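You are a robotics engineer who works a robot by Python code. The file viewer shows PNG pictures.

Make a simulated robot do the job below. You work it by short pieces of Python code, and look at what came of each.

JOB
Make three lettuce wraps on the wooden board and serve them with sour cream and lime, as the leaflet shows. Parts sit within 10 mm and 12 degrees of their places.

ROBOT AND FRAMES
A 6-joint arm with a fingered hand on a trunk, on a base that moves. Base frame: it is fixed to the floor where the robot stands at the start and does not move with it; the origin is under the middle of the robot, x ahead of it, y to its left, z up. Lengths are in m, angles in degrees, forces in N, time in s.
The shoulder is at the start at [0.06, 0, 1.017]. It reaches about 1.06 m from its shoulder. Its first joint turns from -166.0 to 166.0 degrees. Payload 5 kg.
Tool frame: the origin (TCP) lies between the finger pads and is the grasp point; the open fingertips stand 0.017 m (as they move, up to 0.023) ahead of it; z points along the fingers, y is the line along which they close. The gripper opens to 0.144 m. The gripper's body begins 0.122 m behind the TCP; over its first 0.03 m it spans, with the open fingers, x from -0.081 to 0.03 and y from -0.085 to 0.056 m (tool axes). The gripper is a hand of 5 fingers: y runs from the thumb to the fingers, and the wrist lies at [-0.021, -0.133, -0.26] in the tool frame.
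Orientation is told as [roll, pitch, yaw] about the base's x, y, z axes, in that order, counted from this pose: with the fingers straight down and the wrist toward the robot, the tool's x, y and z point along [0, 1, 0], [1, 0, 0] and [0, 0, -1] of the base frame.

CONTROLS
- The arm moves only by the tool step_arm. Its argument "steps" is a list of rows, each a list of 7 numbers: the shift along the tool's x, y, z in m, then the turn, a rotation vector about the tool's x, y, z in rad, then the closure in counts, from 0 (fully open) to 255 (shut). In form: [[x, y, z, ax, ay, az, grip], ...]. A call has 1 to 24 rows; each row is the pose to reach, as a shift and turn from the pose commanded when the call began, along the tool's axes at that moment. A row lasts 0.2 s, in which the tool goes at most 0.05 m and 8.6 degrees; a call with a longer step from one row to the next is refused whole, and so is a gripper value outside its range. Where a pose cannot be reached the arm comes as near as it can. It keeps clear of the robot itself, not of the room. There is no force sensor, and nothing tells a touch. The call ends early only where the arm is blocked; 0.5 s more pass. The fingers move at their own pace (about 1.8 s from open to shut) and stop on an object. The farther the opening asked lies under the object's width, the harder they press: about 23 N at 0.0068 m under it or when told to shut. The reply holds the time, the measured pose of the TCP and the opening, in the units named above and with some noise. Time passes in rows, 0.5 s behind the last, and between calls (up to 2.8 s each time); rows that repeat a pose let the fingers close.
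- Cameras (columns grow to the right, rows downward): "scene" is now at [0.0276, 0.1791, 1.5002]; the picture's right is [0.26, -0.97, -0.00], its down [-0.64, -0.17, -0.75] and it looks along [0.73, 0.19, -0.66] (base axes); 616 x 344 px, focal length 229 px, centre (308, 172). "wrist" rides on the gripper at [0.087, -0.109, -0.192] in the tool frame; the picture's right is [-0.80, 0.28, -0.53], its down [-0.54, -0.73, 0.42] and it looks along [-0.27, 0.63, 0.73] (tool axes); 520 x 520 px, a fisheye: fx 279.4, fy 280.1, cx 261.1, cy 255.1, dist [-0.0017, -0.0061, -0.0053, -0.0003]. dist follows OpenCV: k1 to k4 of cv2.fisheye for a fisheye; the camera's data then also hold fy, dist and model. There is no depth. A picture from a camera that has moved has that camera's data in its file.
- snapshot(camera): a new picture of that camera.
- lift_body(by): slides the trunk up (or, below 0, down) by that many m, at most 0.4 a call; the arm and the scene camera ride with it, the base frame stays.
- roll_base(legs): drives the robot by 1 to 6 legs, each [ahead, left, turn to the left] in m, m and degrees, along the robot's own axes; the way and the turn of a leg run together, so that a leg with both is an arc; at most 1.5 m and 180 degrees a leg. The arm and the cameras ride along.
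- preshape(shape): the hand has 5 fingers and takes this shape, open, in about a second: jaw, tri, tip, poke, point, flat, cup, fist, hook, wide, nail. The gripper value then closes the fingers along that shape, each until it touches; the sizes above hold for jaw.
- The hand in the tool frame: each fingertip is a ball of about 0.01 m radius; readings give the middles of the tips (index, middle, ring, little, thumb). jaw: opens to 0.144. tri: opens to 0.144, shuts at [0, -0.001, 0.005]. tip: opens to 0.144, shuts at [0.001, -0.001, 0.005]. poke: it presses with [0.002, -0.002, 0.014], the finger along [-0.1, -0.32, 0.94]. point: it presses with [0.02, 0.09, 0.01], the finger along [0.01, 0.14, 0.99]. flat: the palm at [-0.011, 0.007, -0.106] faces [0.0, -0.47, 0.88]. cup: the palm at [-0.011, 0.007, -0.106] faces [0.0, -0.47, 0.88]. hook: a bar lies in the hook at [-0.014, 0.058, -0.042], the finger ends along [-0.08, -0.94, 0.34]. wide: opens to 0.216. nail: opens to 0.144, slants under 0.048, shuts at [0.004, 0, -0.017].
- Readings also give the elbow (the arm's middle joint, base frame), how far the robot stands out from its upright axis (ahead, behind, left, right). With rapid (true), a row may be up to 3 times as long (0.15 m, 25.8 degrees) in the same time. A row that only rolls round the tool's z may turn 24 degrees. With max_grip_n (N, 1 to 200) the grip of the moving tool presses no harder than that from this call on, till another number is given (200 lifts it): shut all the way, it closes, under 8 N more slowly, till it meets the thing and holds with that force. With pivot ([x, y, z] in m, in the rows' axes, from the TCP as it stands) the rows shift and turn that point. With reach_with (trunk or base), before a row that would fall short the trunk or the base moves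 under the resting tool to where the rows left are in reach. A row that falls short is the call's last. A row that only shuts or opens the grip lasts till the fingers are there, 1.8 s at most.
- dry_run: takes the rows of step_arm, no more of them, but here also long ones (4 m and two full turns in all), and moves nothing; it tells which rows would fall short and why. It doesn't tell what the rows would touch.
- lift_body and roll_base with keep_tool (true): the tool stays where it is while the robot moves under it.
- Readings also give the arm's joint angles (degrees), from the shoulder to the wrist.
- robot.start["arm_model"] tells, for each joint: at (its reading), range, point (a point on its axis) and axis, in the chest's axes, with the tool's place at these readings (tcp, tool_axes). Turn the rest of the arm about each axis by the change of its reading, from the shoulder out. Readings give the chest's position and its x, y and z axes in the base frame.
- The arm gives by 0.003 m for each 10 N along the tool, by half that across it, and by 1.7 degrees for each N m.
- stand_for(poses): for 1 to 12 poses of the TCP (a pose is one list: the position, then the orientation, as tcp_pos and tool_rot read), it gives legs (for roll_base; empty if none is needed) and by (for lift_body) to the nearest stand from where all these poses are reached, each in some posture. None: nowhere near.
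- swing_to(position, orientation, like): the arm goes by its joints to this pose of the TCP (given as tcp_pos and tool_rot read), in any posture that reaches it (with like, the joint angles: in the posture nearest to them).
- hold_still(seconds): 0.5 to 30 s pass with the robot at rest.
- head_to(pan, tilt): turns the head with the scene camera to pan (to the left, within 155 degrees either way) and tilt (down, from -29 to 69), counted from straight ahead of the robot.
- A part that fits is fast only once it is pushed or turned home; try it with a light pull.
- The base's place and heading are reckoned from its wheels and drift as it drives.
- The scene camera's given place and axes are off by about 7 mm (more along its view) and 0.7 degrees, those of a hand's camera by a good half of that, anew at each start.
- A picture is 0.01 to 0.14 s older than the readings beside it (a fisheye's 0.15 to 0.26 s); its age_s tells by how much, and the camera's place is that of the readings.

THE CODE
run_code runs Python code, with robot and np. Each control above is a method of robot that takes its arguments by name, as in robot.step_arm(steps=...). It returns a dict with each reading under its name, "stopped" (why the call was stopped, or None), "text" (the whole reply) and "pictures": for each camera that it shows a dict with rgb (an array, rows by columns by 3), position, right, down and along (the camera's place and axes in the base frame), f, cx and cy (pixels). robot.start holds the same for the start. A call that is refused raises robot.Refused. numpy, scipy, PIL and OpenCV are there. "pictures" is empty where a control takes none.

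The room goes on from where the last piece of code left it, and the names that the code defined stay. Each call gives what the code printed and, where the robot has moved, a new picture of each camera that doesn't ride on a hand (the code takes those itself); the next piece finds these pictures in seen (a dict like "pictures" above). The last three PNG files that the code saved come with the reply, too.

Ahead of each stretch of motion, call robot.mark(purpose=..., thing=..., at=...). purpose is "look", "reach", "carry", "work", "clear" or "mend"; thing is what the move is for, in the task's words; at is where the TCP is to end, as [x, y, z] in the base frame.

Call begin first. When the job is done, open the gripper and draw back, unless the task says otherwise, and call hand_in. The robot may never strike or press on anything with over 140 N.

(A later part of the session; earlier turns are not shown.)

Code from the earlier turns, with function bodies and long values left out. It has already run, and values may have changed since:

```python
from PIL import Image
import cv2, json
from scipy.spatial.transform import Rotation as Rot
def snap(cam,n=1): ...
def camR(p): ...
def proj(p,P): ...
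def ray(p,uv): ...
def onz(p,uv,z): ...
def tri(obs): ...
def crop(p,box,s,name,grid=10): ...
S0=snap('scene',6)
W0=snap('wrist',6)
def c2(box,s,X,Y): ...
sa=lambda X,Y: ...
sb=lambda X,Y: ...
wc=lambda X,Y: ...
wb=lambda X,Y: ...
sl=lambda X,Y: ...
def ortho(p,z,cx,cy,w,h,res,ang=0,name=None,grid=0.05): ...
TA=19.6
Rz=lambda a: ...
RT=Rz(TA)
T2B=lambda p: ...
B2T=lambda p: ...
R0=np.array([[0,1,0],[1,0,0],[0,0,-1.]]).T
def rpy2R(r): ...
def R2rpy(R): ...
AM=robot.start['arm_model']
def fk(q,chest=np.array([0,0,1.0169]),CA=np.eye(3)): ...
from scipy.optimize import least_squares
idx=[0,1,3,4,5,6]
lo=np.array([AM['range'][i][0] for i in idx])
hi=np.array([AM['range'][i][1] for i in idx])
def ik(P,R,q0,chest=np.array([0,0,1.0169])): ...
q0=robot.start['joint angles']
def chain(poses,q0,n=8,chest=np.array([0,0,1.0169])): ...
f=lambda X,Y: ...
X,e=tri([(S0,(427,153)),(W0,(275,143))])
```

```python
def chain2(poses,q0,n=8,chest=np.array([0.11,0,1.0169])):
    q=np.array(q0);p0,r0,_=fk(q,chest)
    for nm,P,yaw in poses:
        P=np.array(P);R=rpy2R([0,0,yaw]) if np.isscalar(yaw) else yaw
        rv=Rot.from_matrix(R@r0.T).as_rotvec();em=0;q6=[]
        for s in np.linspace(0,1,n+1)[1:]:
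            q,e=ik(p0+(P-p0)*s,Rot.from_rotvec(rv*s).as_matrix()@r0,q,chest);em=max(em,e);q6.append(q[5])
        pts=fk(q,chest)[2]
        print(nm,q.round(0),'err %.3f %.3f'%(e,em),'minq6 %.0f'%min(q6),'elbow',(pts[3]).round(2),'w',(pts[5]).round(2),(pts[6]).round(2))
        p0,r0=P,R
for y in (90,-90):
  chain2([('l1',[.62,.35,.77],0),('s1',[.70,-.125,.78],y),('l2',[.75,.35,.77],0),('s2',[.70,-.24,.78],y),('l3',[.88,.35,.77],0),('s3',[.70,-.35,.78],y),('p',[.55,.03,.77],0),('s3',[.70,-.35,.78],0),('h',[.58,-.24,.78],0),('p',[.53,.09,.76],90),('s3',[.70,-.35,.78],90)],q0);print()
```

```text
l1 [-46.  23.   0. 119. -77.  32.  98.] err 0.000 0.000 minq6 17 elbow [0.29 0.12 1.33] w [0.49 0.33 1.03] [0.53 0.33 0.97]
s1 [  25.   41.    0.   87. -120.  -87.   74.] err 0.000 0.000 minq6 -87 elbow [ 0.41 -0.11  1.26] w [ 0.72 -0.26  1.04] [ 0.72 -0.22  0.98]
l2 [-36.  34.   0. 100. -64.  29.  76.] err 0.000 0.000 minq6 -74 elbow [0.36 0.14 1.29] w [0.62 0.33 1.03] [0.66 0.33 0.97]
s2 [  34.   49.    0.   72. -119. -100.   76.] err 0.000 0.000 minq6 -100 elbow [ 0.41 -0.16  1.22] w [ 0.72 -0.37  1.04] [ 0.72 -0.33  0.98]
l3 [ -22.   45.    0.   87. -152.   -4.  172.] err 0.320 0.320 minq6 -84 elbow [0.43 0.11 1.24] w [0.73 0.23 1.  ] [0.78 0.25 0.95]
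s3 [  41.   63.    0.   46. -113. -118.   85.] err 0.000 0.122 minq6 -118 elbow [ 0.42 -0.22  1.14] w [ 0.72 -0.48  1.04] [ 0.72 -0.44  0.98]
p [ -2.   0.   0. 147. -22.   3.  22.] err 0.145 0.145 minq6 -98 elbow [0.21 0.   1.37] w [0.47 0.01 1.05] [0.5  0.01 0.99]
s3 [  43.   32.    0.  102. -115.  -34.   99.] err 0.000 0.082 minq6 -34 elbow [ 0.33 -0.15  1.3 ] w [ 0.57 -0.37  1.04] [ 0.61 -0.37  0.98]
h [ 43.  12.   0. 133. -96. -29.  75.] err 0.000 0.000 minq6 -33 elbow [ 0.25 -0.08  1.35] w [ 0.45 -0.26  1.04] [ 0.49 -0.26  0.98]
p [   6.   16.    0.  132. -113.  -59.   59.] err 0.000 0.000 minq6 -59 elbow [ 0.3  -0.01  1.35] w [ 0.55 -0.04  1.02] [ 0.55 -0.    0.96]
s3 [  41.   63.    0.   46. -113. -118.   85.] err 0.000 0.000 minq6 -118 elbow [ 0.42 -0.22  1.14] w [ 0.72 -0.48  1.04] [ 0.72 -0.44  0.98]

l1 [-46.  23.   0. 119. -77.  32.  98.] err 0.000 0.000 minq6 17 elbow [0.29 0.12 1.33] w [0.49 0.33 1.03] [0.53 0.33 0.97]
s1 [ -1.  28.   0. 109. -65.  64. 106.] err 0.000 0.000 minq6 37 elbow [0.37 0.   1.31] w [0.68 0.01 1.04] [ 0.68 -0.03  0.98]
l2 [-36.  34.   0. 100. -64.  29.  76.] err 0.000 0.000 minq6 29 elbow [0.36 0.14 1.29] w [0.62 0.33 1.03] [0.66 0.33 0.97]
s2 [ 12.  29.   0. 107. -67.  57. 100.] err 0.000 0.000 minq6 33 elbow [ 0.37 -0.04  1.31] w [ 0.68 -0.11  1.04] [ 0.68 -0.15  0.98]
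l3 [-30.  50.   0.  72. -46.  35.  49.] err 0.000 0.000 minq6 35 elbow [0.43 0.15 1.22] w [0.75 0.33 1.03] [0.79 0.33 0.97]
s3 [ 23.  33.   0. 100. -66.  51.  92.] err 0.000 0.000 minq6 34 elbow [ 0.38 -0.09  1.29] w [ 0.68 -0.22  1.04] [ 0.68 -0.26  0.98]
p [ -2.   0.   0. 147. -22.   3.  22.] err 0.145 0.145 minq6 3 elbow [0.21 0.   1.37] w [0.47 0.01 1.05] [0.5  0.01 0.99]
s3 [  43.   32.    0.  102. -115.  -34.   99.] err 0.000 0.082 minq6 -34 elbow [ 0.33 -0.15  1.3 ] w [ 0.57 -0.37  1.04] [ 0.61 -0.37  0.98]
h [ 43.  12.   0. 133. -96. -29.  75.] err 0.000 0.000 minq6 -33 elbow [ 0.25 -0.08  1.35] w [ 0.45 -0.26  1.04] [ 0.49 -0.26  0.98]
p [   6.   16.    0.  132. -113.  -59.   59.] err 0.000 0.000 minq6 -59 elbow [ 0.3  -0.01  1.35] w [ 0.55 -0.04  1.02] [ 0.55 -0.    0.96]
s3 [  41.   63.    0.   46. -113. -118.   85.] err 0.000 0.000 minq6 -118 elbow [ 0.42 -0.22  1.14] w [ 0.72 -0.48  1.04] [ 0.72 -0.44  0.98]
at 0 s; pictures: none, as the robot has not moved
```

```python
from scipy.spatial.transform import Slerp
class St: pass
st=St(); st.P=np.array([0.4729,-0.2157,0.9858]); st.R=rpy2R([0,0,0]); st.g=0; st.last=robot.start; st.log=[]
def RY(yaw,pitch=0,roll=0):
    # tool orientation in the base frame from a yaw (and leans about the table's axes) in the table frame
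    return RT@Rot.from_euler('xy',[roll,pitch],degrees=True).as_matrix()@Rz(yaw)@R0
def plan(wps,v=0.04,w=7.0,rnd=0.04,ease=2.0,vend=None):
    """wps: list of (P_table,R,grip[,speed]); rounded corners, eased ends"""
    Ps=[st.P]+[T2B(x[0]) for x in wps]; Rs=[st.R]+[x[1] for x in wps]; Gs=[st.g]+[x[2] for x in wps]
    Vs=[x[3] if len(x)>3 else v for x in wps]
    T=[0]
    for i in range(len(wps)):
        d=np.linalg.norm(Ps[i+1]-Ps[i]); a=np.degrees(Rot.from_matrix(Rs[i+1]@Rs[i].T).magnitude())
        T.append(T[-1]+max(d/Vs[i],a/w,0.5))
    T=np.array(T); sl=Slerp(T,Rot.from_matrix(np.array(Rs)))
    n=int(np.ceil(T[-1]+ease)); sc=T[-1]/(n-ease)
    rows=[]
    for k in range(1,n+1):
        ts=np.clip((k-np.linspace(0,ease,21))*sc,0,T[-1])   # moving average rounds the corners and eases the ends
        P=np.array([np.interp(ts,T,[p[j] for p in Ps]).mean() for j in range(3)])
        R=sl(ts).mean().as_matrix(); g=np.interp(ts,T,Gs).mean()
        rows.append((P,R,int(round(g))))
    return rows
def torows(rows):
    return [[float(x) for x in np.r_[st.R.T@(P-st.P),Rot.from_matrix(st.R.T@R).as_rotvec()]]+[int(g)] for P,R,g in rows]
def check(rows,verbose=True):
    q=np.array(st.last['joint angles'],float);ch=np.array(st.last['chest position']);Q=[q];E=[]
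    for P,R,g in rows:
        q,e=ik(P,R,q,ch);Q.append(q);E.append(e)
    Q=np.array(Q)
    if verbose: print(len(rows),'rows; max err %.4f'%max(E),'max dq',np.abs(np.diff(Q,axis=0)).max(0).round(0),'min|q6| %.0f'%np.abs(Q[:,5]).min(),'end',Q[-1].round(0))
    return max(E)
def show(r):
    P=np.array(r['tcp_pos']);R=rpy2R(r['tool_rot'])
    print('t',r['time_s'],'stopped',r['stopped'],'tcpT',B2T(P).round(4),'err mm',(B2T(P-st.P)*1000).round(1),'rot err',np.degrees(RT.T@Rot.from_matrix(R@st.R.T).as_rotvec()).round(2),'open',r['opening'],'q',r['joint angles'],'chest z',r['chest position'][2])
def run(rows,**kw):
    for i in range(0,len(rows),24):
        part=rows[i:i+24]
        r=robot.step_arm(steps=torows(part),**kw)
        st.last=r
        if r['stopped']:
            print('STOPPED',r['text']); return r
        st.P,st.R,st.g=part[-1]
        st.log.append((st.P,st.R,r))
    show(r); return r
def mark(purpose,thing,atT): robot.mark(purpose=purpose,thing=thing,at=[float(x) for x in T2B(atT)])
A=[0.63,-0.24,0.92]
rows=plan([(A,RY(-8),0)]); check(rows)
print(robot.dry_run(steps=torows(rows))['text'])
```

```text
10 rows; max err 0.0000 max dq [5. 4. 0. 3. 1. 3. 4.] min|q6| 31 end [  7.  13.   0. 107.  18.  31. -47.]
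every row is in reach
fingertips at the last pose, as now bent (base frame): [[0.752, 0.011, 0.915], [0.758, -0.013, 0.914], [0.763, -0.036, 0.92], [0.765, -0.058, 0.946], [0.593, -0.031, 0.917]]
at 0 s; pictures: scene
```

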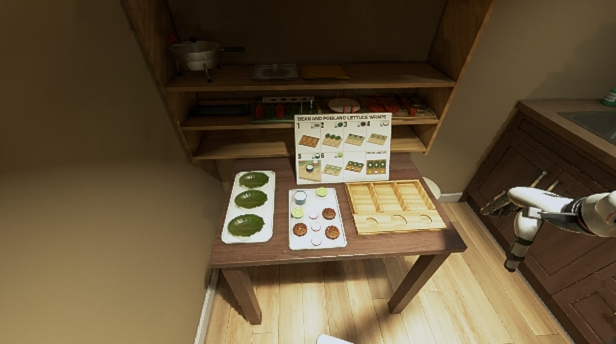

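```python
A=[0.61,-0.25,0.92]
mark('look','wooden board and leaflet, on the way to the lettuce leaves',A)
r=run(plan([(A,RY(-8),0)]))
W1=snap('wrist',6); S1=snap('scene',4)
crop(W1,(0,0,520,520),2,'a.png',20)
print(r['fingertips'])
```

```text
t 3.0 stopped None tcpT [ 0.6096 -0.249   0.9186] err mm [-0.4  1.  -1.4] rot err [-0.01 -0.1   0.1 ] open 0.1438 q [9.6, 10.8, 0.0, 110.1, 21.0, 31.1, -51.4] chest z 1.0172
[[0.0101, 0.0807, 0.0048], [-0.0159, 0.0827, 0.0064], [-0.0388, 0.0836, -0.0001], [-0.0618, 0.0797, -0.0263], [0.0005, -0.0827, 0.0028]]
at 3 s; pictures: scene, a.png
```

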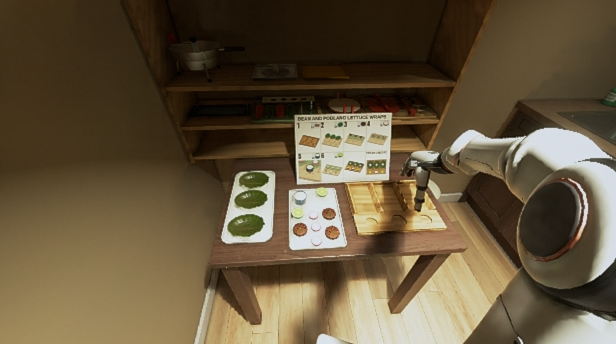

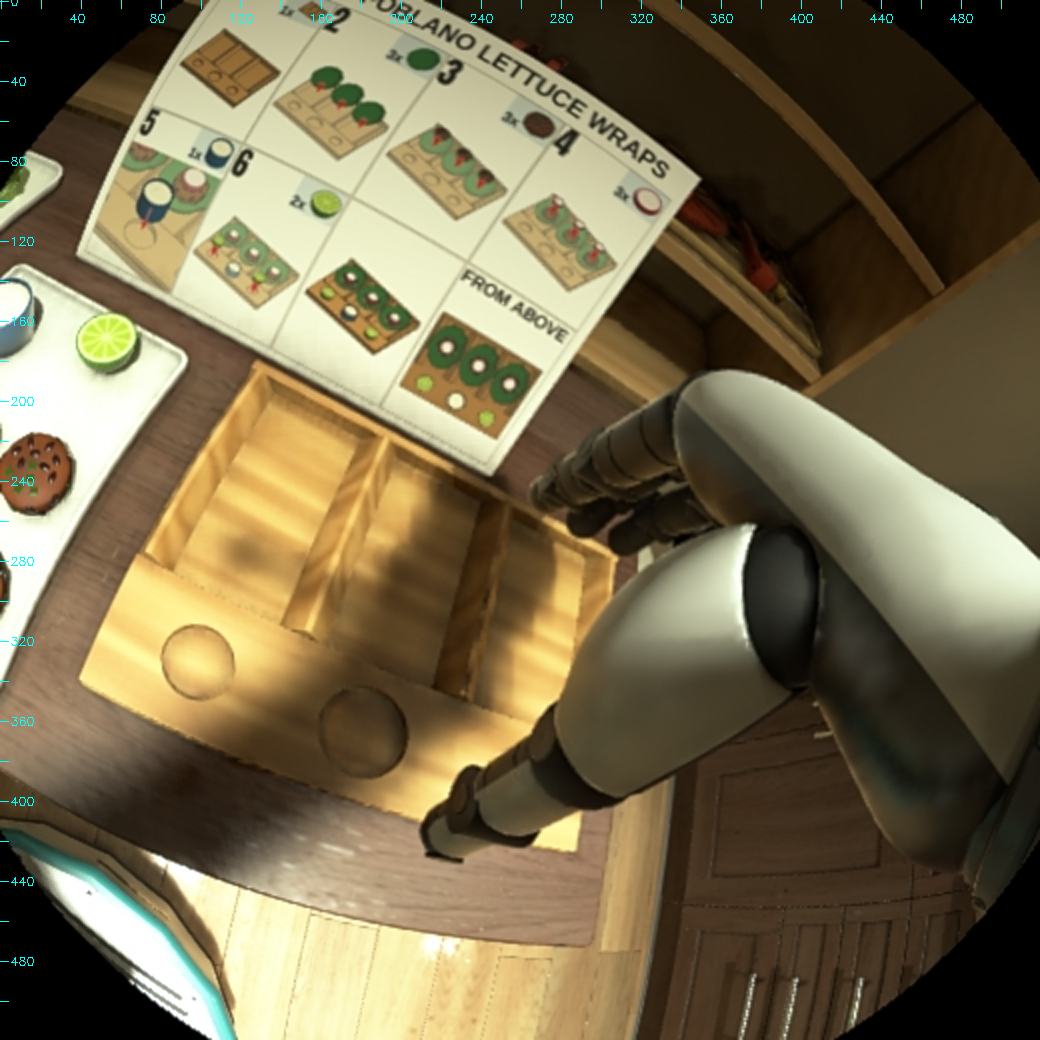

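```python
def plane_img(p,O,ex,ey,w,h,res):
    U,V=np.meshgrid(np.arange(int(w/res)),np.arange(int(h/res)))
    P=O+U[...,None]*res*ex+V[...,None]*res*ey
    uv=proj(p,P).astype(np.float32)
    return cv2.remap(p['rgb'],uv[...,0],uv[...,1],cv2.INTER_LANCZOS4)
W1=snap('wrist',16)
h=lambda X,Y:np.array([X/2-.5,Y/2-.5])
TR,e1=tri([(W0,wb(1337,152)),(W1,h(700,178))]); BL,e2=tri([(W0,wb(42,563)),(W1,h(77,254))]); 
print(B2T(TR),e1,B2T(BL),e2)
ex=T2B([0,-1,0]); d=BL-TR; ey=d-ex*(d@ex); Hh=np.linalg.norm(ey); ey/=Hh; Ww=-(d@ex); print(Ww,Hh,B2T(ey))
O=TR-ex*Ww
Image.fromarray(plane_img(W1,O-0.01*ex-0.01*ey,ex,ey,Ww+.02,Hh+.02,0.0003)).save('a.png')
Image.fromarray(plane_img(W1,O+ex*Ww*0.72+ey*Hh*0.6,ex,ey,Ww*0.3,Hh*0.4,0.00012)).save('b.png')
```

```text
[ 0.95606993 -0.27825926  1.02869211] [array([-0.2, -0. ]), array([0.3, 0. ])] [0.80807817 0.14146962 0.76804397] [array([ 0.1, -0.2]), array([-0.2,  0.3])]
0.4197288771824161 0.29973156942821366 [-4.93747647e-01  1.89020705e-17 -8.69605233e-01]
at 3 s; pictures: a.png, b.png
```

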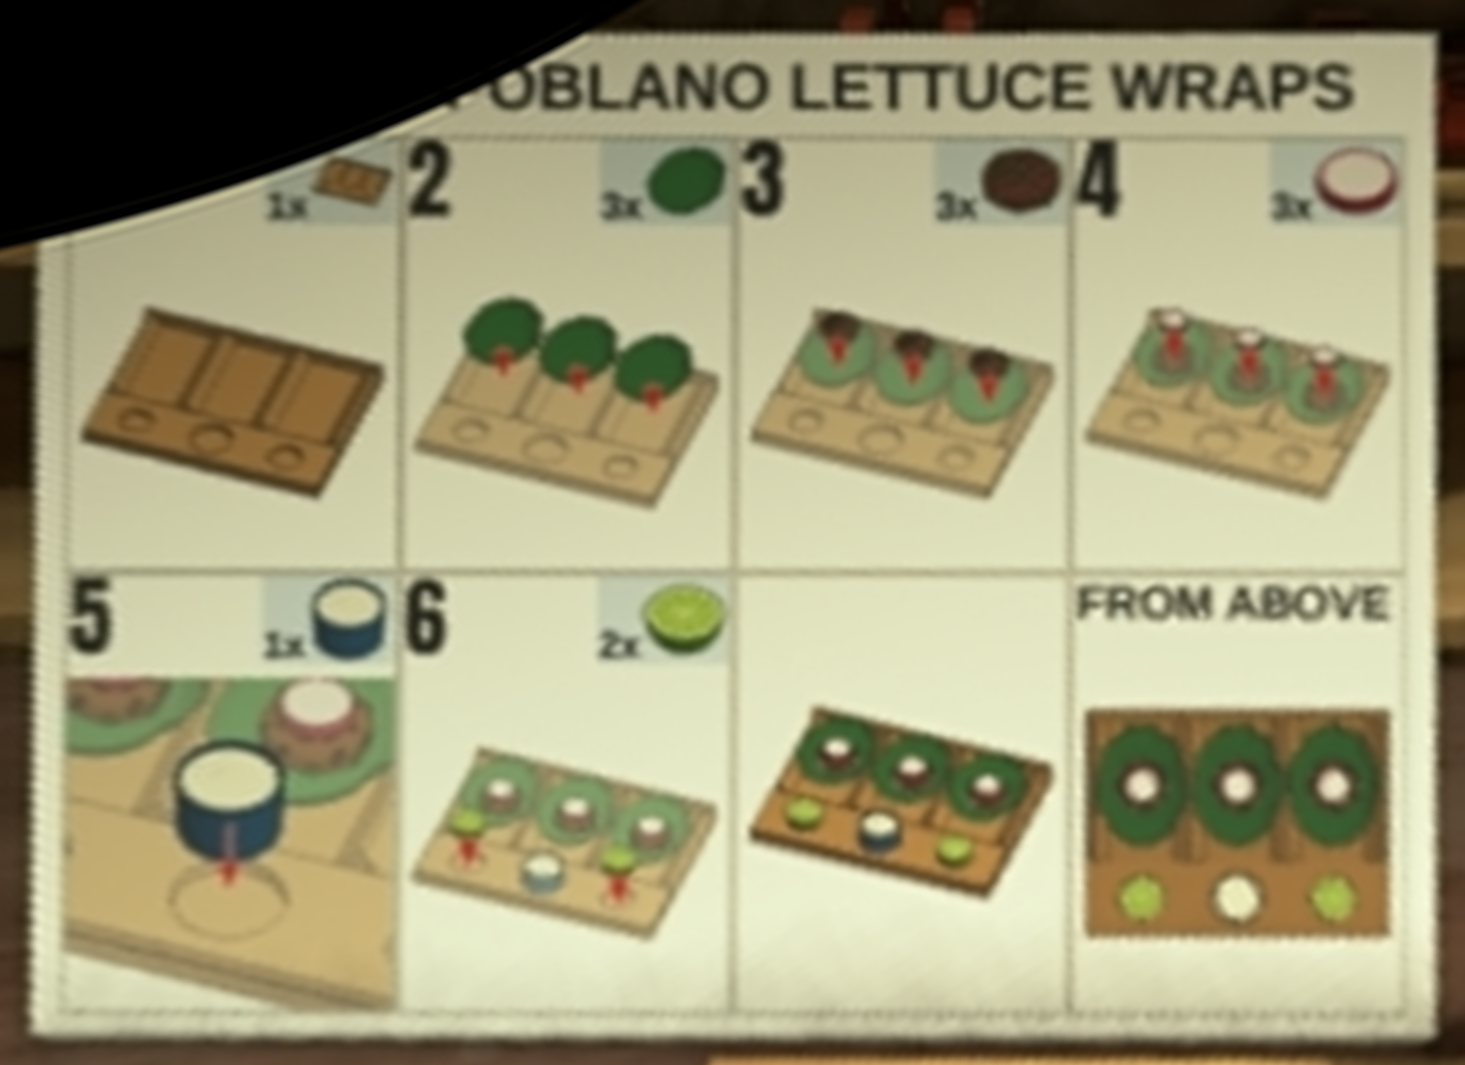

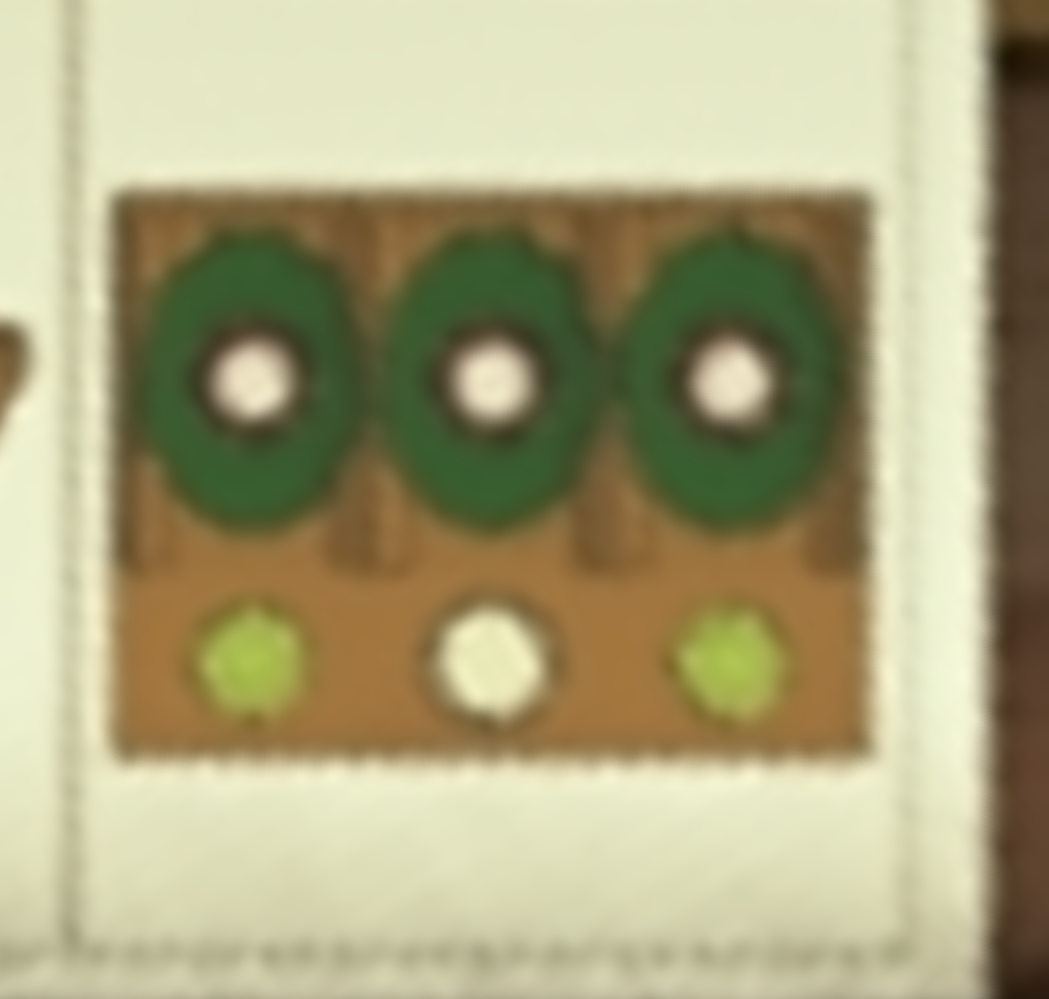

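```python
B=[0.60,0.13,0.90]
mark('reach','lettuce leaf',B)
rows=plan([(B,RY(4),0)]); check(rows)
r=run(rows)
W2=snap('wrist',10); S2=snap('scene',4)
crop(W2,(0,0,520,520),2,'a.png',20)
crop(W2,(0,20,240,300),4,'b.png',10)
```

```text
12 rows; max err 0.0000 max dq [ 5.  2.  0.  3.  7.  2. 10.] min|q6| 21 end [-36.   5.   0. 120. -28.  23.  25.]
t 5.9 stopped None tcpT [0.5984 0.1296 0.8991] err mm [-1.6 -0.4 -0.9] rot err [-0.09 -0.21 -0.1 ] open 0.1438 q [-35.8, 5.0, 0.0, 120.5, -28.6, 22.4, 26.0] chest z 1.0153
at 6 s; pictures: scene, a.png, b.png
```

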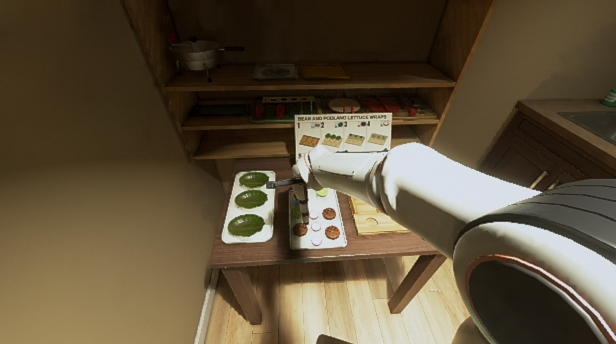

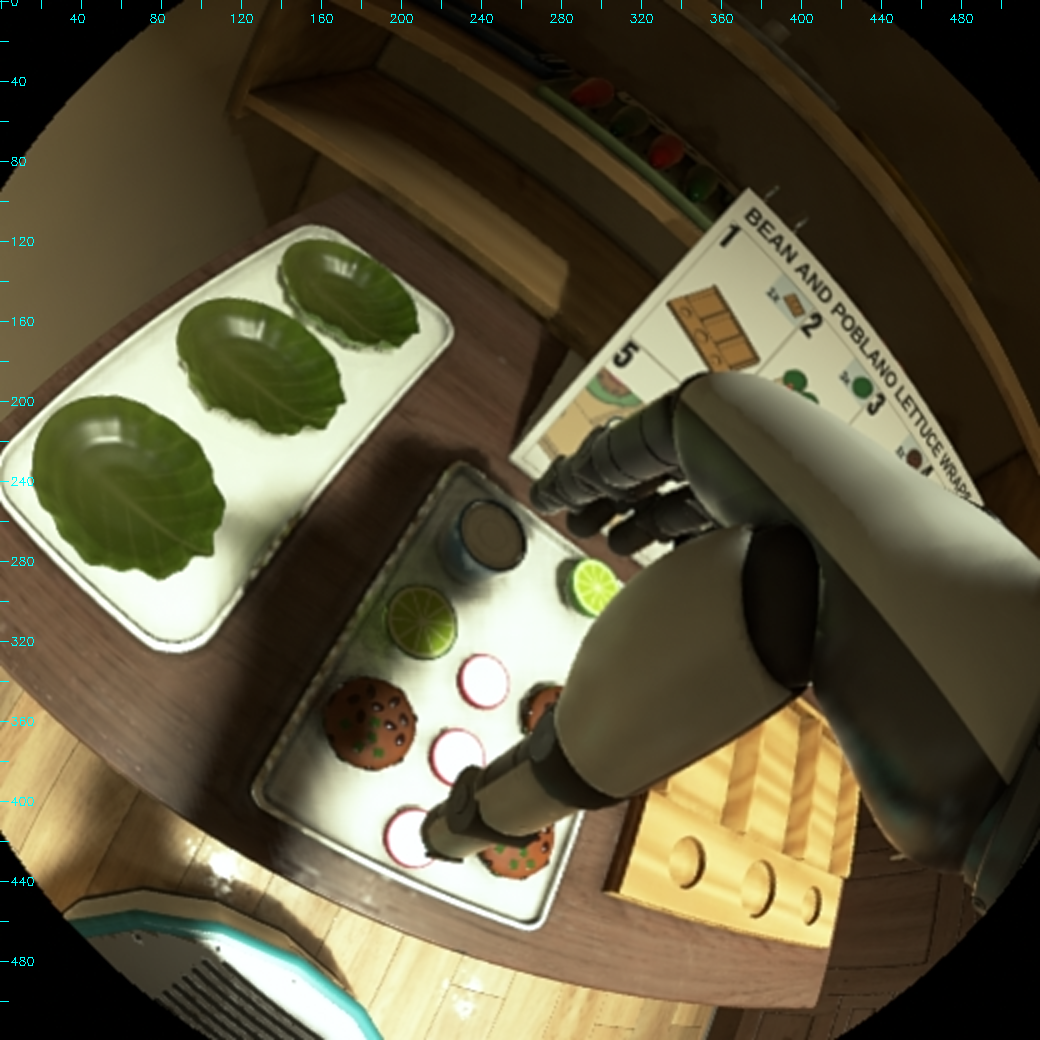

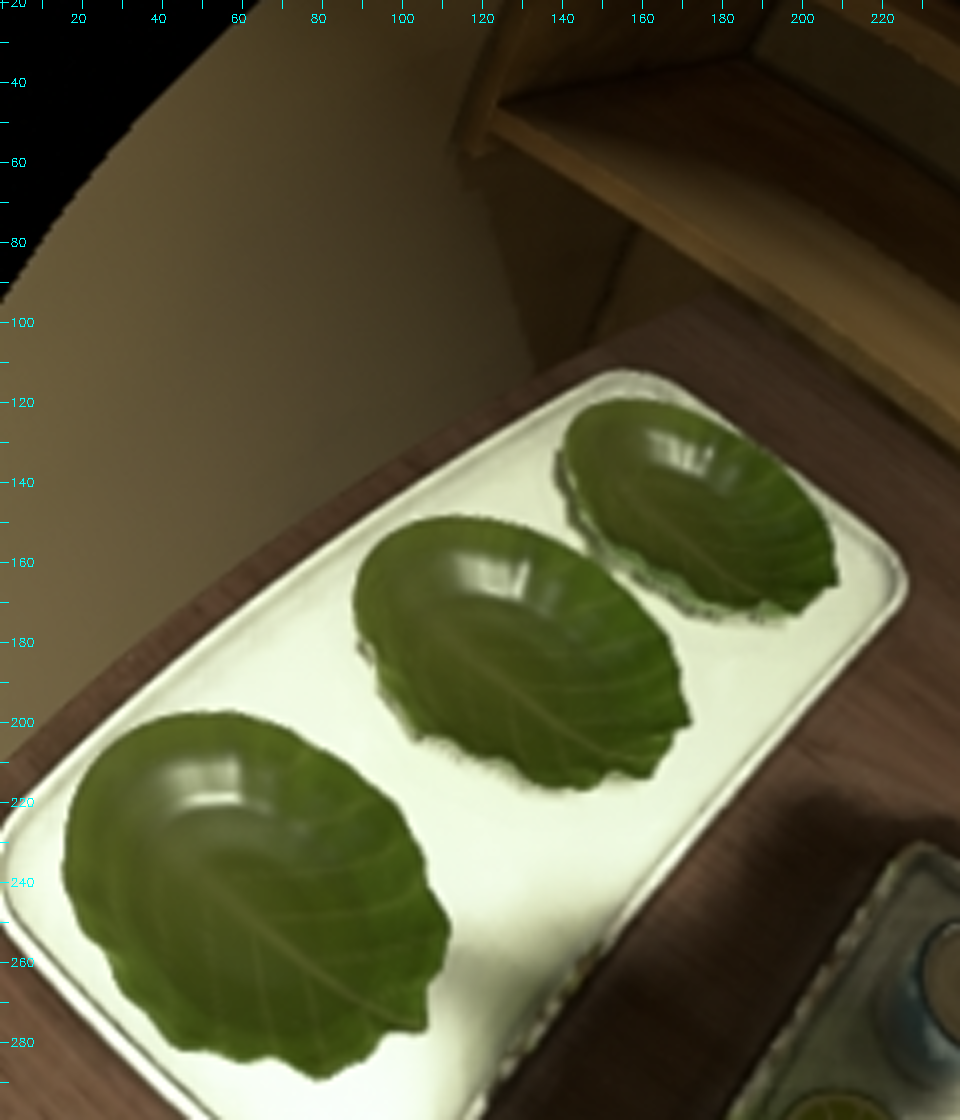

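```python
pts={'bFL':[(W0,wc(157,572)),(W1,h(80,679)),(W2,h(620,892))],
'bFR':[(W0,wc(1083,856)),(W1,h(577,851)),(W2,h(829,946))],
'tabFR':[(W0,wc(1163,1098)),(W1,h(592,946)),(W2,h(817,1007))],
'lBL':[(W0,wb(42,563)),(W1,h(77,254)),(W2,h(510,458))],
'lime':[(W0,wc(190,110)),(W1,h(107,339)),(W2,h(597,586))],
'hL':[(W0,wc(357,525)),(W1,h(198,662)),(W2,h(687,862))],
'hC':[(W0,wc(641,615)),(W1,h(363,732)),(W2,h(759,888))],
'hR':[(W0,wc(932,706)),(W2,h(812,905))],
'bBL':[(W0,wc(445,112)),(W1,h(255,361))]}
for k,o in pts.items():
    X,e=tri(o); print(k,B2T(X).round(4),e)
_=ortho(W2,0.77,0.70,0.20,0.56,0.50,0.0005,TA,'a.png')
_=ortho(W1,0.77,0.68,-0.2,0.56,0.40,0.0005,TA,'b.png')
_=ortho(W0,0.77,0.68,-0.2,0.56,0.40,0.0005,TA,'c.png')
```

```text
bFL [ 0.5324 -0.0689  0.7835] [array([ 0.2, -0.1]), array([-0. , -0.4]), array([-0.2,  0.5])]
bFR [ 0.5317 -0.4024  0.7836] [array([ 0.3, -0. ]), array([-0.5, -0.5]), array([0.1, 0.3])]
tabFR [ 0.4566 -0.4448  0.7679] [array([0. , 0.1]), array([-0.2,  0. ]), array([ 0.1, -0.1])]
lBL [0.8067 0.1404 0.7692] [array([ 0.2, -0.3]), array([-0.3,  0.4]), array([ 0. , -0.1])]
lime [0.734  0.0382 0.7908] [array([ 0.1, -0.2]), array([ 0.1, -0.5]), array([-0.4,  0.6])]
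hL [ 0.5731 -0.129   0.7825] [array([ 0.3, -0.2]), array([-0.2, -0.1]), array([-0.2,  0.3])]
hC [ 0.5728 -0.2344  0.783 ] [array([ 0.3, -0.3]), array([-0.1, -0.4]), array([-0.3,  0.5])]
hR [ 0.5731 -0.3404  0.7832] [array([ 0.1, -0.3]), array([-0.2,  0.2])]
bBL [ 0.7803 -0.0682  0.7873] [array([-0.2, -0.2]), array([0.2, 0.3])]
at 6 s; pictures: a.png, b.png, c.png
```

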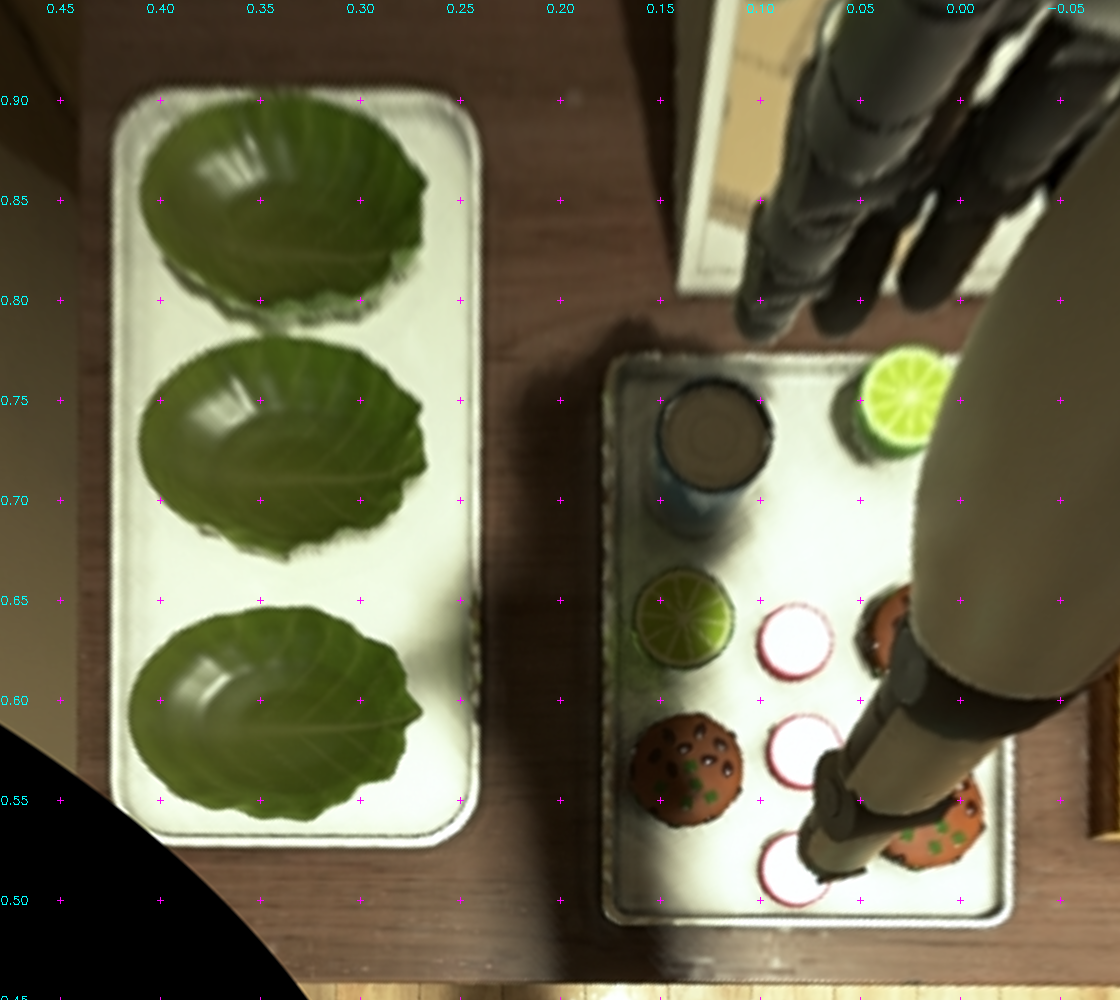

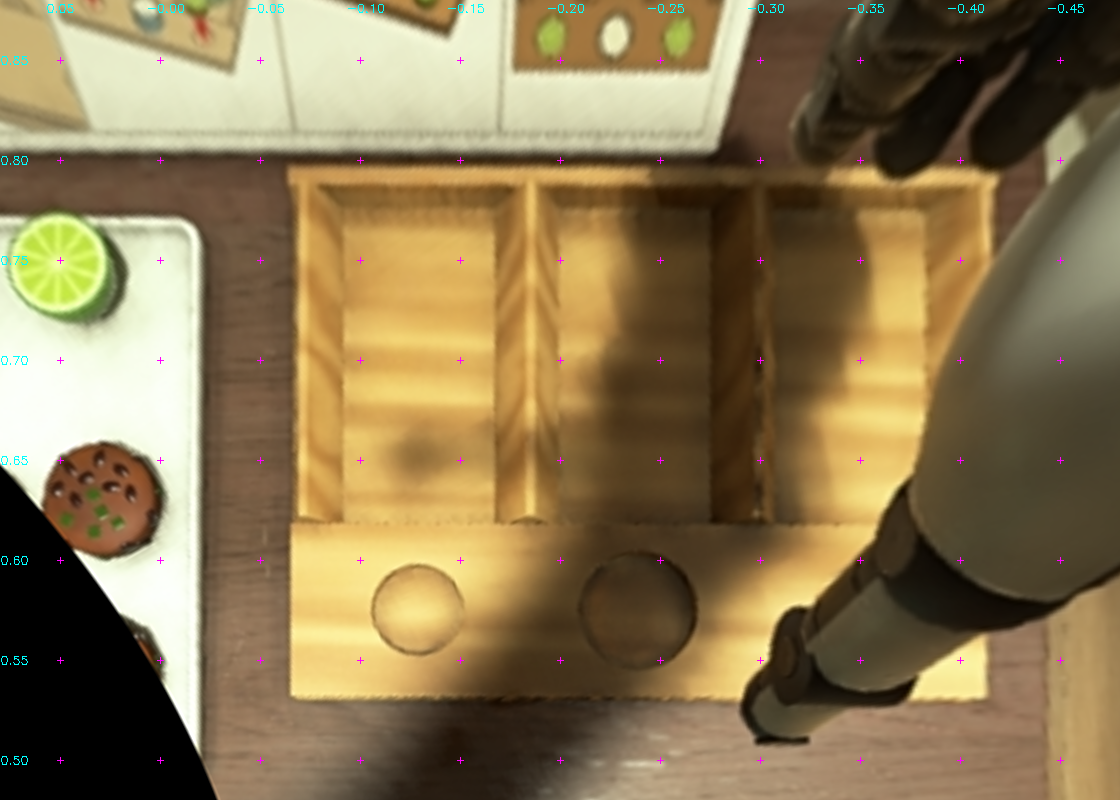

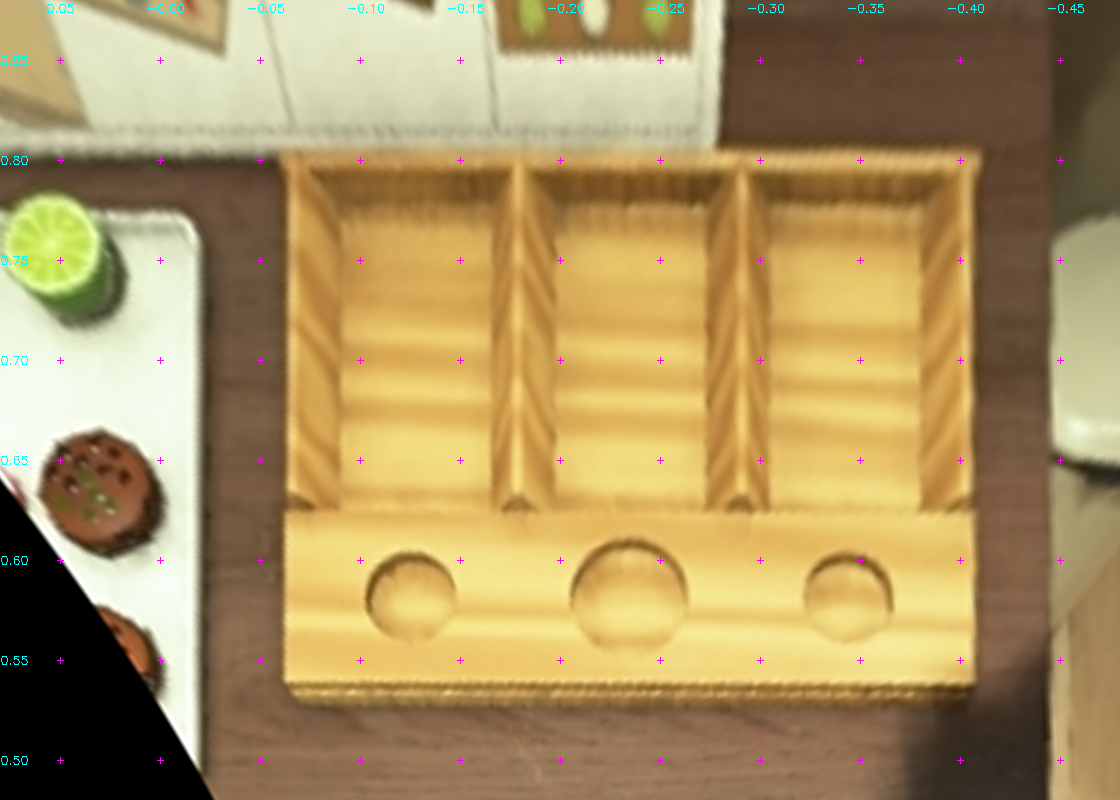

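```python
def tipsW(r):
    P=np.array(r['tcp_pos']);R=rpy2R(r['tool_rot'])
    return P+np.array(r['fingertips'])@R.T
def overlay(p,box,s,name,curves=(),pts=()):
    x0,y0,x1,y1=box
    im=cv2.resize(p['rgb'][y0:y1,x0:x1],None,fx=s,fy=s,interpolation=cv2.INTER_CUBIC).copy()
    if getattr(st,'gamma',1)!=1: im=(255*(im/255.)**st.gamma).astype(np.uint8)
    for c in curves:
        uv=(proj(p,c)-[x0,y0]+.5)*s
        for q in uv: cv2.circle(im,(int(q[0]),int(q[1])),1,(255,0,255),-1)
    for c in pts:
        q=(proj(p,c)-[x0,y0]+.5)*s; cv2.drawMarker(im,(int(q[0]),int(q[1])),(0,255,255),0,10,1)
    Image.fromarray(im).save(name)
def ball(p,C,r,n=40):
    d=C-p['position'];d/=np.linalg.norm(d);a=np.cross(d,[0,0,1.]);a/=np.linalg.norm(a);b=np.cross(d,a)
    t=np.linspace(0,2*np.pi,n,endpoint=False)[:,None]
    return C+r*(np.cos(t)*a+np.sin(t)*b)
st.gamma=0.6
tp=tipsW(robot.start)
overlay(W0,(190,190,370,450),4,'a.png',[ball(W0,c,.01) for c in tp],tp)
tp=tipsW(r)
overlay(W2,(190,190,370,450),4,'b.png',[ball(W2,c,.01) for c in tp],tp)
for p,rr in [(W0,robot.start),(W1,st.log[0][2]),(W2,r)]:
    P=np.array(rr['tcp_pos']);R=rpy2R(rr['tool_rot']); print(R.T@(p['position']-P), (R.T@camR(p)).T.round(4).tolist())
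```

```text
[ 0.0873 -0.108  -0.1928] [[-0.7968, 0.2829, -0.5341], [-0.5417, -0.726, 0.4237], [-0.2679, 0.6268, 0.7316]]
[ 0.08618829 -0.1081377  -0.19388903] [[-0.7958, 0.2837, -0.5348], [-0.5427, -0.7259, 0.4225], [-0.2684, 0.6265, 0.7317]]
[ 0.08735518 -0.10721131 -0.19222816] [[-0.7954, 0.285, -0.5348], [-0.5435, -0.7261, 0.4213], [-0.2682, 0.6257, 0.7325]]
at 6 s; pictures: a.png, b.png
```

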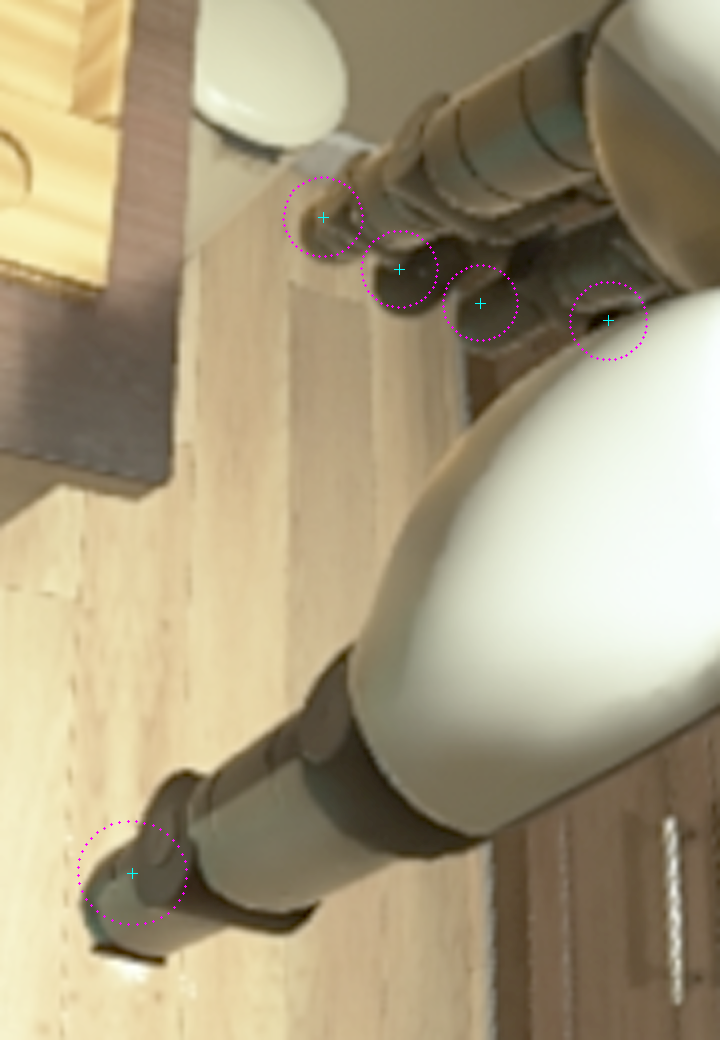

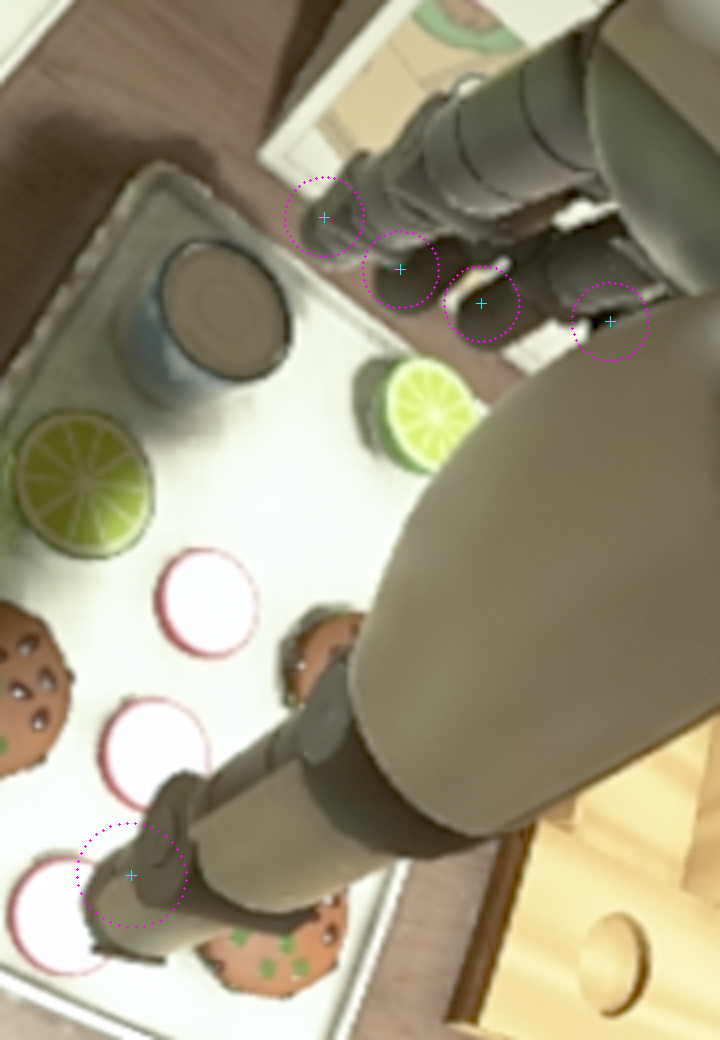

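```python
def adj(p,x):
    q=dict(p);R=Rot.from_rotvec(x[3:6]).as_matrix()@camR(p)
    q['position']=p['position']+x[:3];q['right'],q['down'],q['along']=R.T
    return q
K={k:tri(o)[0] for k,o in pts.items()}
K['lTR']=TR
K['lTL']=tri([(W2,h(749,188)),(W2,h(749,188.01))])[0] if False else O
obsS={'bFL':sa(232,625),'bFR':sa(1116,577),'tabFR':sa(1325,770),'lBL':sl(143,955),'lime':sb(1053,286),'hL':sa(369,520),'hC':sa(640,505),'hR':sa(910,492),'bBL':sa(100,130),'lTR':sl(1285,95),'lTL':sl(112,117)}
def f(x): 
    q=adj(S0,x); return np.r_[np.concatenate([proj(q,K[k])-v for k,v in obsS.items()])/0.4,x[:3]/0.008,x[3:]/0.012]
s=least_squares(f,np.zeros(6)); print(s.x.round(4),np.degrees(s.x[3:]).round(2),(s.fun[:-6]*.4).round(1))
xS=s.x; S0c=adj(S0,xS)
def leafmask(p):
    a=p['rgb'].astype(float); 
    return (a[...,2]<0.72*a[...,1])&(a[...,1]>a[...,0]*1.03)
def ell(x,n=90):
    t=np.linspace(0,2*np.pi,n,endpoint=False); an=np.radians(x[5])
    u=x[3]*np.cos(t);v=x[4]*np.sin(t)
    return np.stack([x[0]+u*np.cos(an)-v*np.sin(an),x[1]+u*np.sin(an)+v*np.cos(an),np.full(n,x[2])],-1)@RT.T
from scipy import ndimage as ndi
def edgepts(p,curve,chan,rng=4,sign=1):
    """edge points near a projected closed curve; sign=1: brighter outside"""
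    uv=proj(p,curve);t=np.roll(uv,-1,0)-np.roll(uv,1,0);n=np.stack([t[:,1],-t[:,0]],-1);n/=np.linalg.norm(n,axis=1)[:,None]
    if np.mean(np.sum(n*(uv-uv.mean(0)),1))<0:n=-n
    ss=np.arange(-rng,rng+.01,.1);Q=uv[:,None]+ss[None,:,None]*n[:,None]
    I=ndi.map_coordinates(chan,[Q[...,1],Q[...,0]],order=3,mode='nearest')
    G=np.gradient(I,axis=1)*10; G=G*sign if sign else np.abs(G)
    j=G.argmax(1);return uv+ss[j][:,None]*n,n,G.max(1)
def fitcurve(fn,x0,views,free,rng=(5,3,2),sign=1,thr=8,sig=0.7):
    x=np.array(x0,float)
    for rg in rng:
        E=[(p,)+edgepts(p,fn(x),ch,rg,sign) for p,ch in views]
        def f(y):
            xx=x.copy();xx[free]=y;c=fn(xx)
            return np.concatenate([np.sum((proj(p,c)-e)*n,1)[g>thr] for p,e,n,g in E])
        s=least_squares(f,x[free],loss='cauchy',f_scale=sig,x_scale='jac');x[free]=s.x
    return x,np.median(np.abs(s.fun)),len(s.fun)
blue=lambda p:p['rgb'][...,2].astype(float)
LF=[]
for x0 in [[0.586,0.333,0.795,0.066,0.049,-90],[0.712,0.328,0.795,0.066,0.049,-90],[0.825,0.328,0.795,0.066,0.049,-90]]:
    x,m,n=fitcurve(ell,x0,[(W2,blue(W2)),(S0c,blue(S0c))],[0,1,2,3,4,5]);print(x.round(4),m,n);LF.append(x)
st.gamma=1
overlay(W2,(0,100,240,300),5,'a.png',[ell(x) for x in LF]);overlay(S0c,(215,165,285,250),10,'b.png',[ell(x) for x in LF])
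```

```text
[-0.0045 -0.0009 -0.0045 -0.0204  0.0099 -0.0001] [-1.17  0.57 -0.  ] [ 0.3  0.   0.3 -0.4  0.2  0.2  0.3 -0.5  0.2 -0.2 -0.4  0.4 -0.2  0.3
 -0.3 -0.1 -0.1  0.3 -0.3 -0.2  0.   0.2]
[ 5.85800e-01  3.34900e-01  7.93800e-01  6.59000e-02  4.91000e-02
 -8.82099e+01] 0.2921872560190718 180
[ 7.08200e-01  3.28700e-01  7.96700e-01  6.54000e-02  4.91000e-02
 -9.13613e+01] 0.21155560249069089 180
[ 8.14700e-01  3.26500e-01  8.00300e-01  6.50000e-02  4.88000e-02
 -9.53659e+01] 0.242853009394659 180
at 6 s; pictures: a.png, b.png
```

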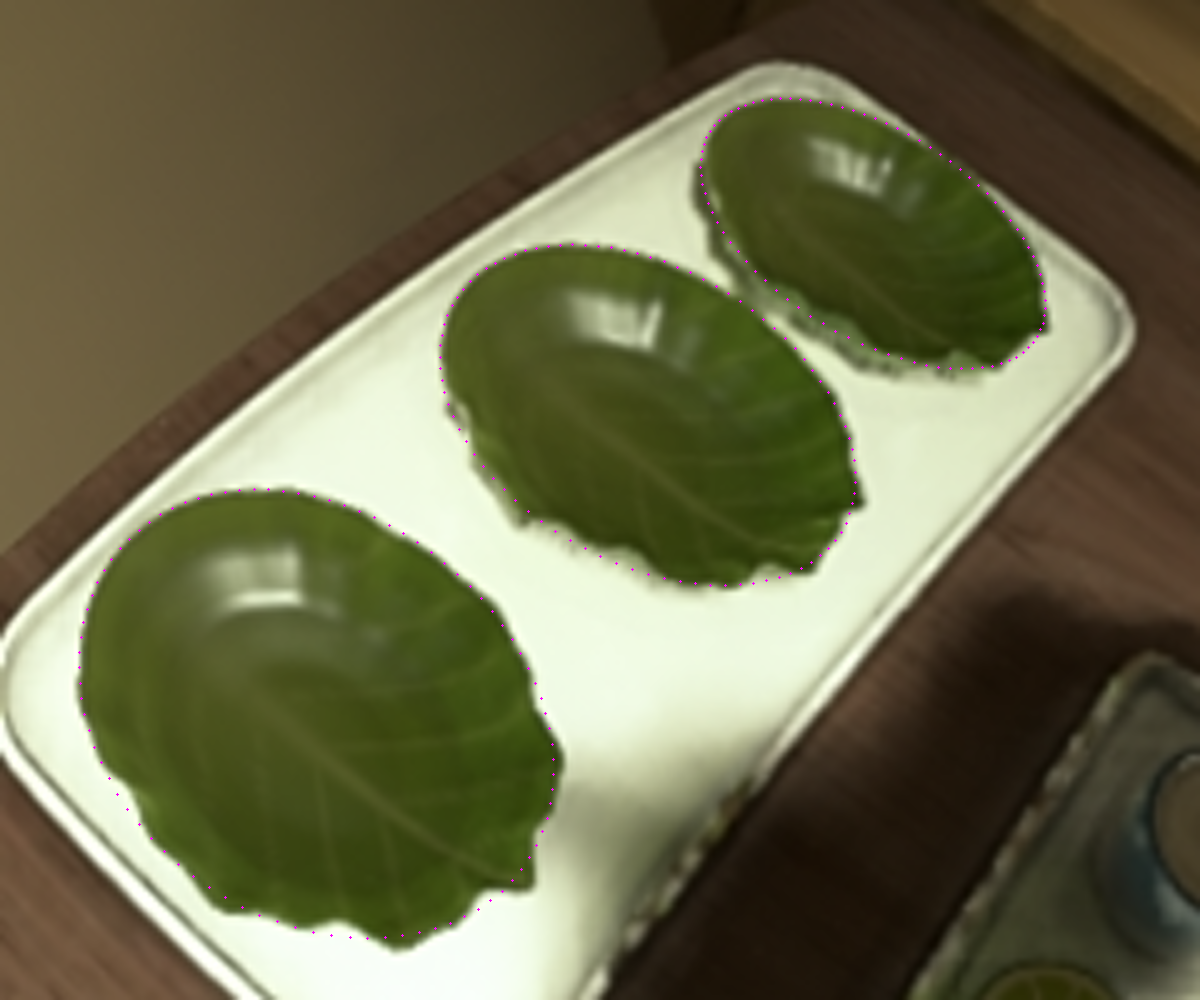

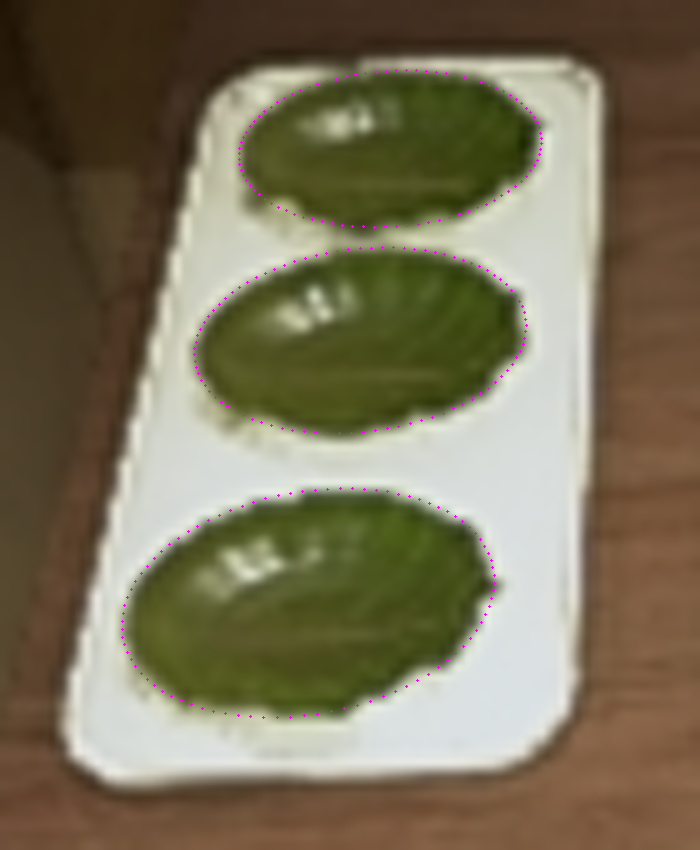

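```python
mark('reach','lettuce leaf',[0.66,0.23,0.90])
r=robot.preshape(shape='tri'); print(r['fingertips'],r['opening'])
d=T2B([0.055,0.10,0])
r=robot.roll_base(legs=[[float(d[0]),float(d[1]),0]]); st.last=r
print(r['text'])
W3=snap('wrist',10); S3=snap('scene',6)
crop(W3,(0,0,520,520),2,'a.png',20)
```

```text
[[0.0121, 0.0814, 0.0054], [-0.013, 0.0819, 0.0059], [-0.037, -0.0115, -0.0746], [-0.0524, -0.0139, -0.0801], [0.0005, -0.0827, 0.0028]] 0.1419
time_s: 8.5
tcp_pos: [0.5396, 0.4362, 0.8984]
tool_rot: [-0.1, 0.0, 23.5]
opening: 0.1419
shape: tri
fingertips: [[0.013, 0.081, 0.005], [-0.013, 0.0819, 0.0059], [-0.0345, -0.0105, -0.0785], [-0.052, -0.0123, -0.0877], [0.0005, -0.0827, 0.0028]]
joint angles: [-35.8, 5.1, 0.0, 120.3, -28.3, 22.6, 25.6]
elbow: [0.1344, 0.1556, 1.3667]
trunk travel left (down, up): [-0.426, 0.164]
robot x, y, heading: [0.0192, 0.1126, 0.0]
stands out: [0.63, 0.319, 0.382, 0.319]
chest position: [0.0195, 0.1155, 1.0166]
chest axes: [[1.0, -0.001, -0.0006], [0.001, 1.0, -0.0011], [0.0006, 0.0011, 1.0]]
head pan, tilt: [15.0, 41.3]
at 9 s; pictures: scene, a.png
```

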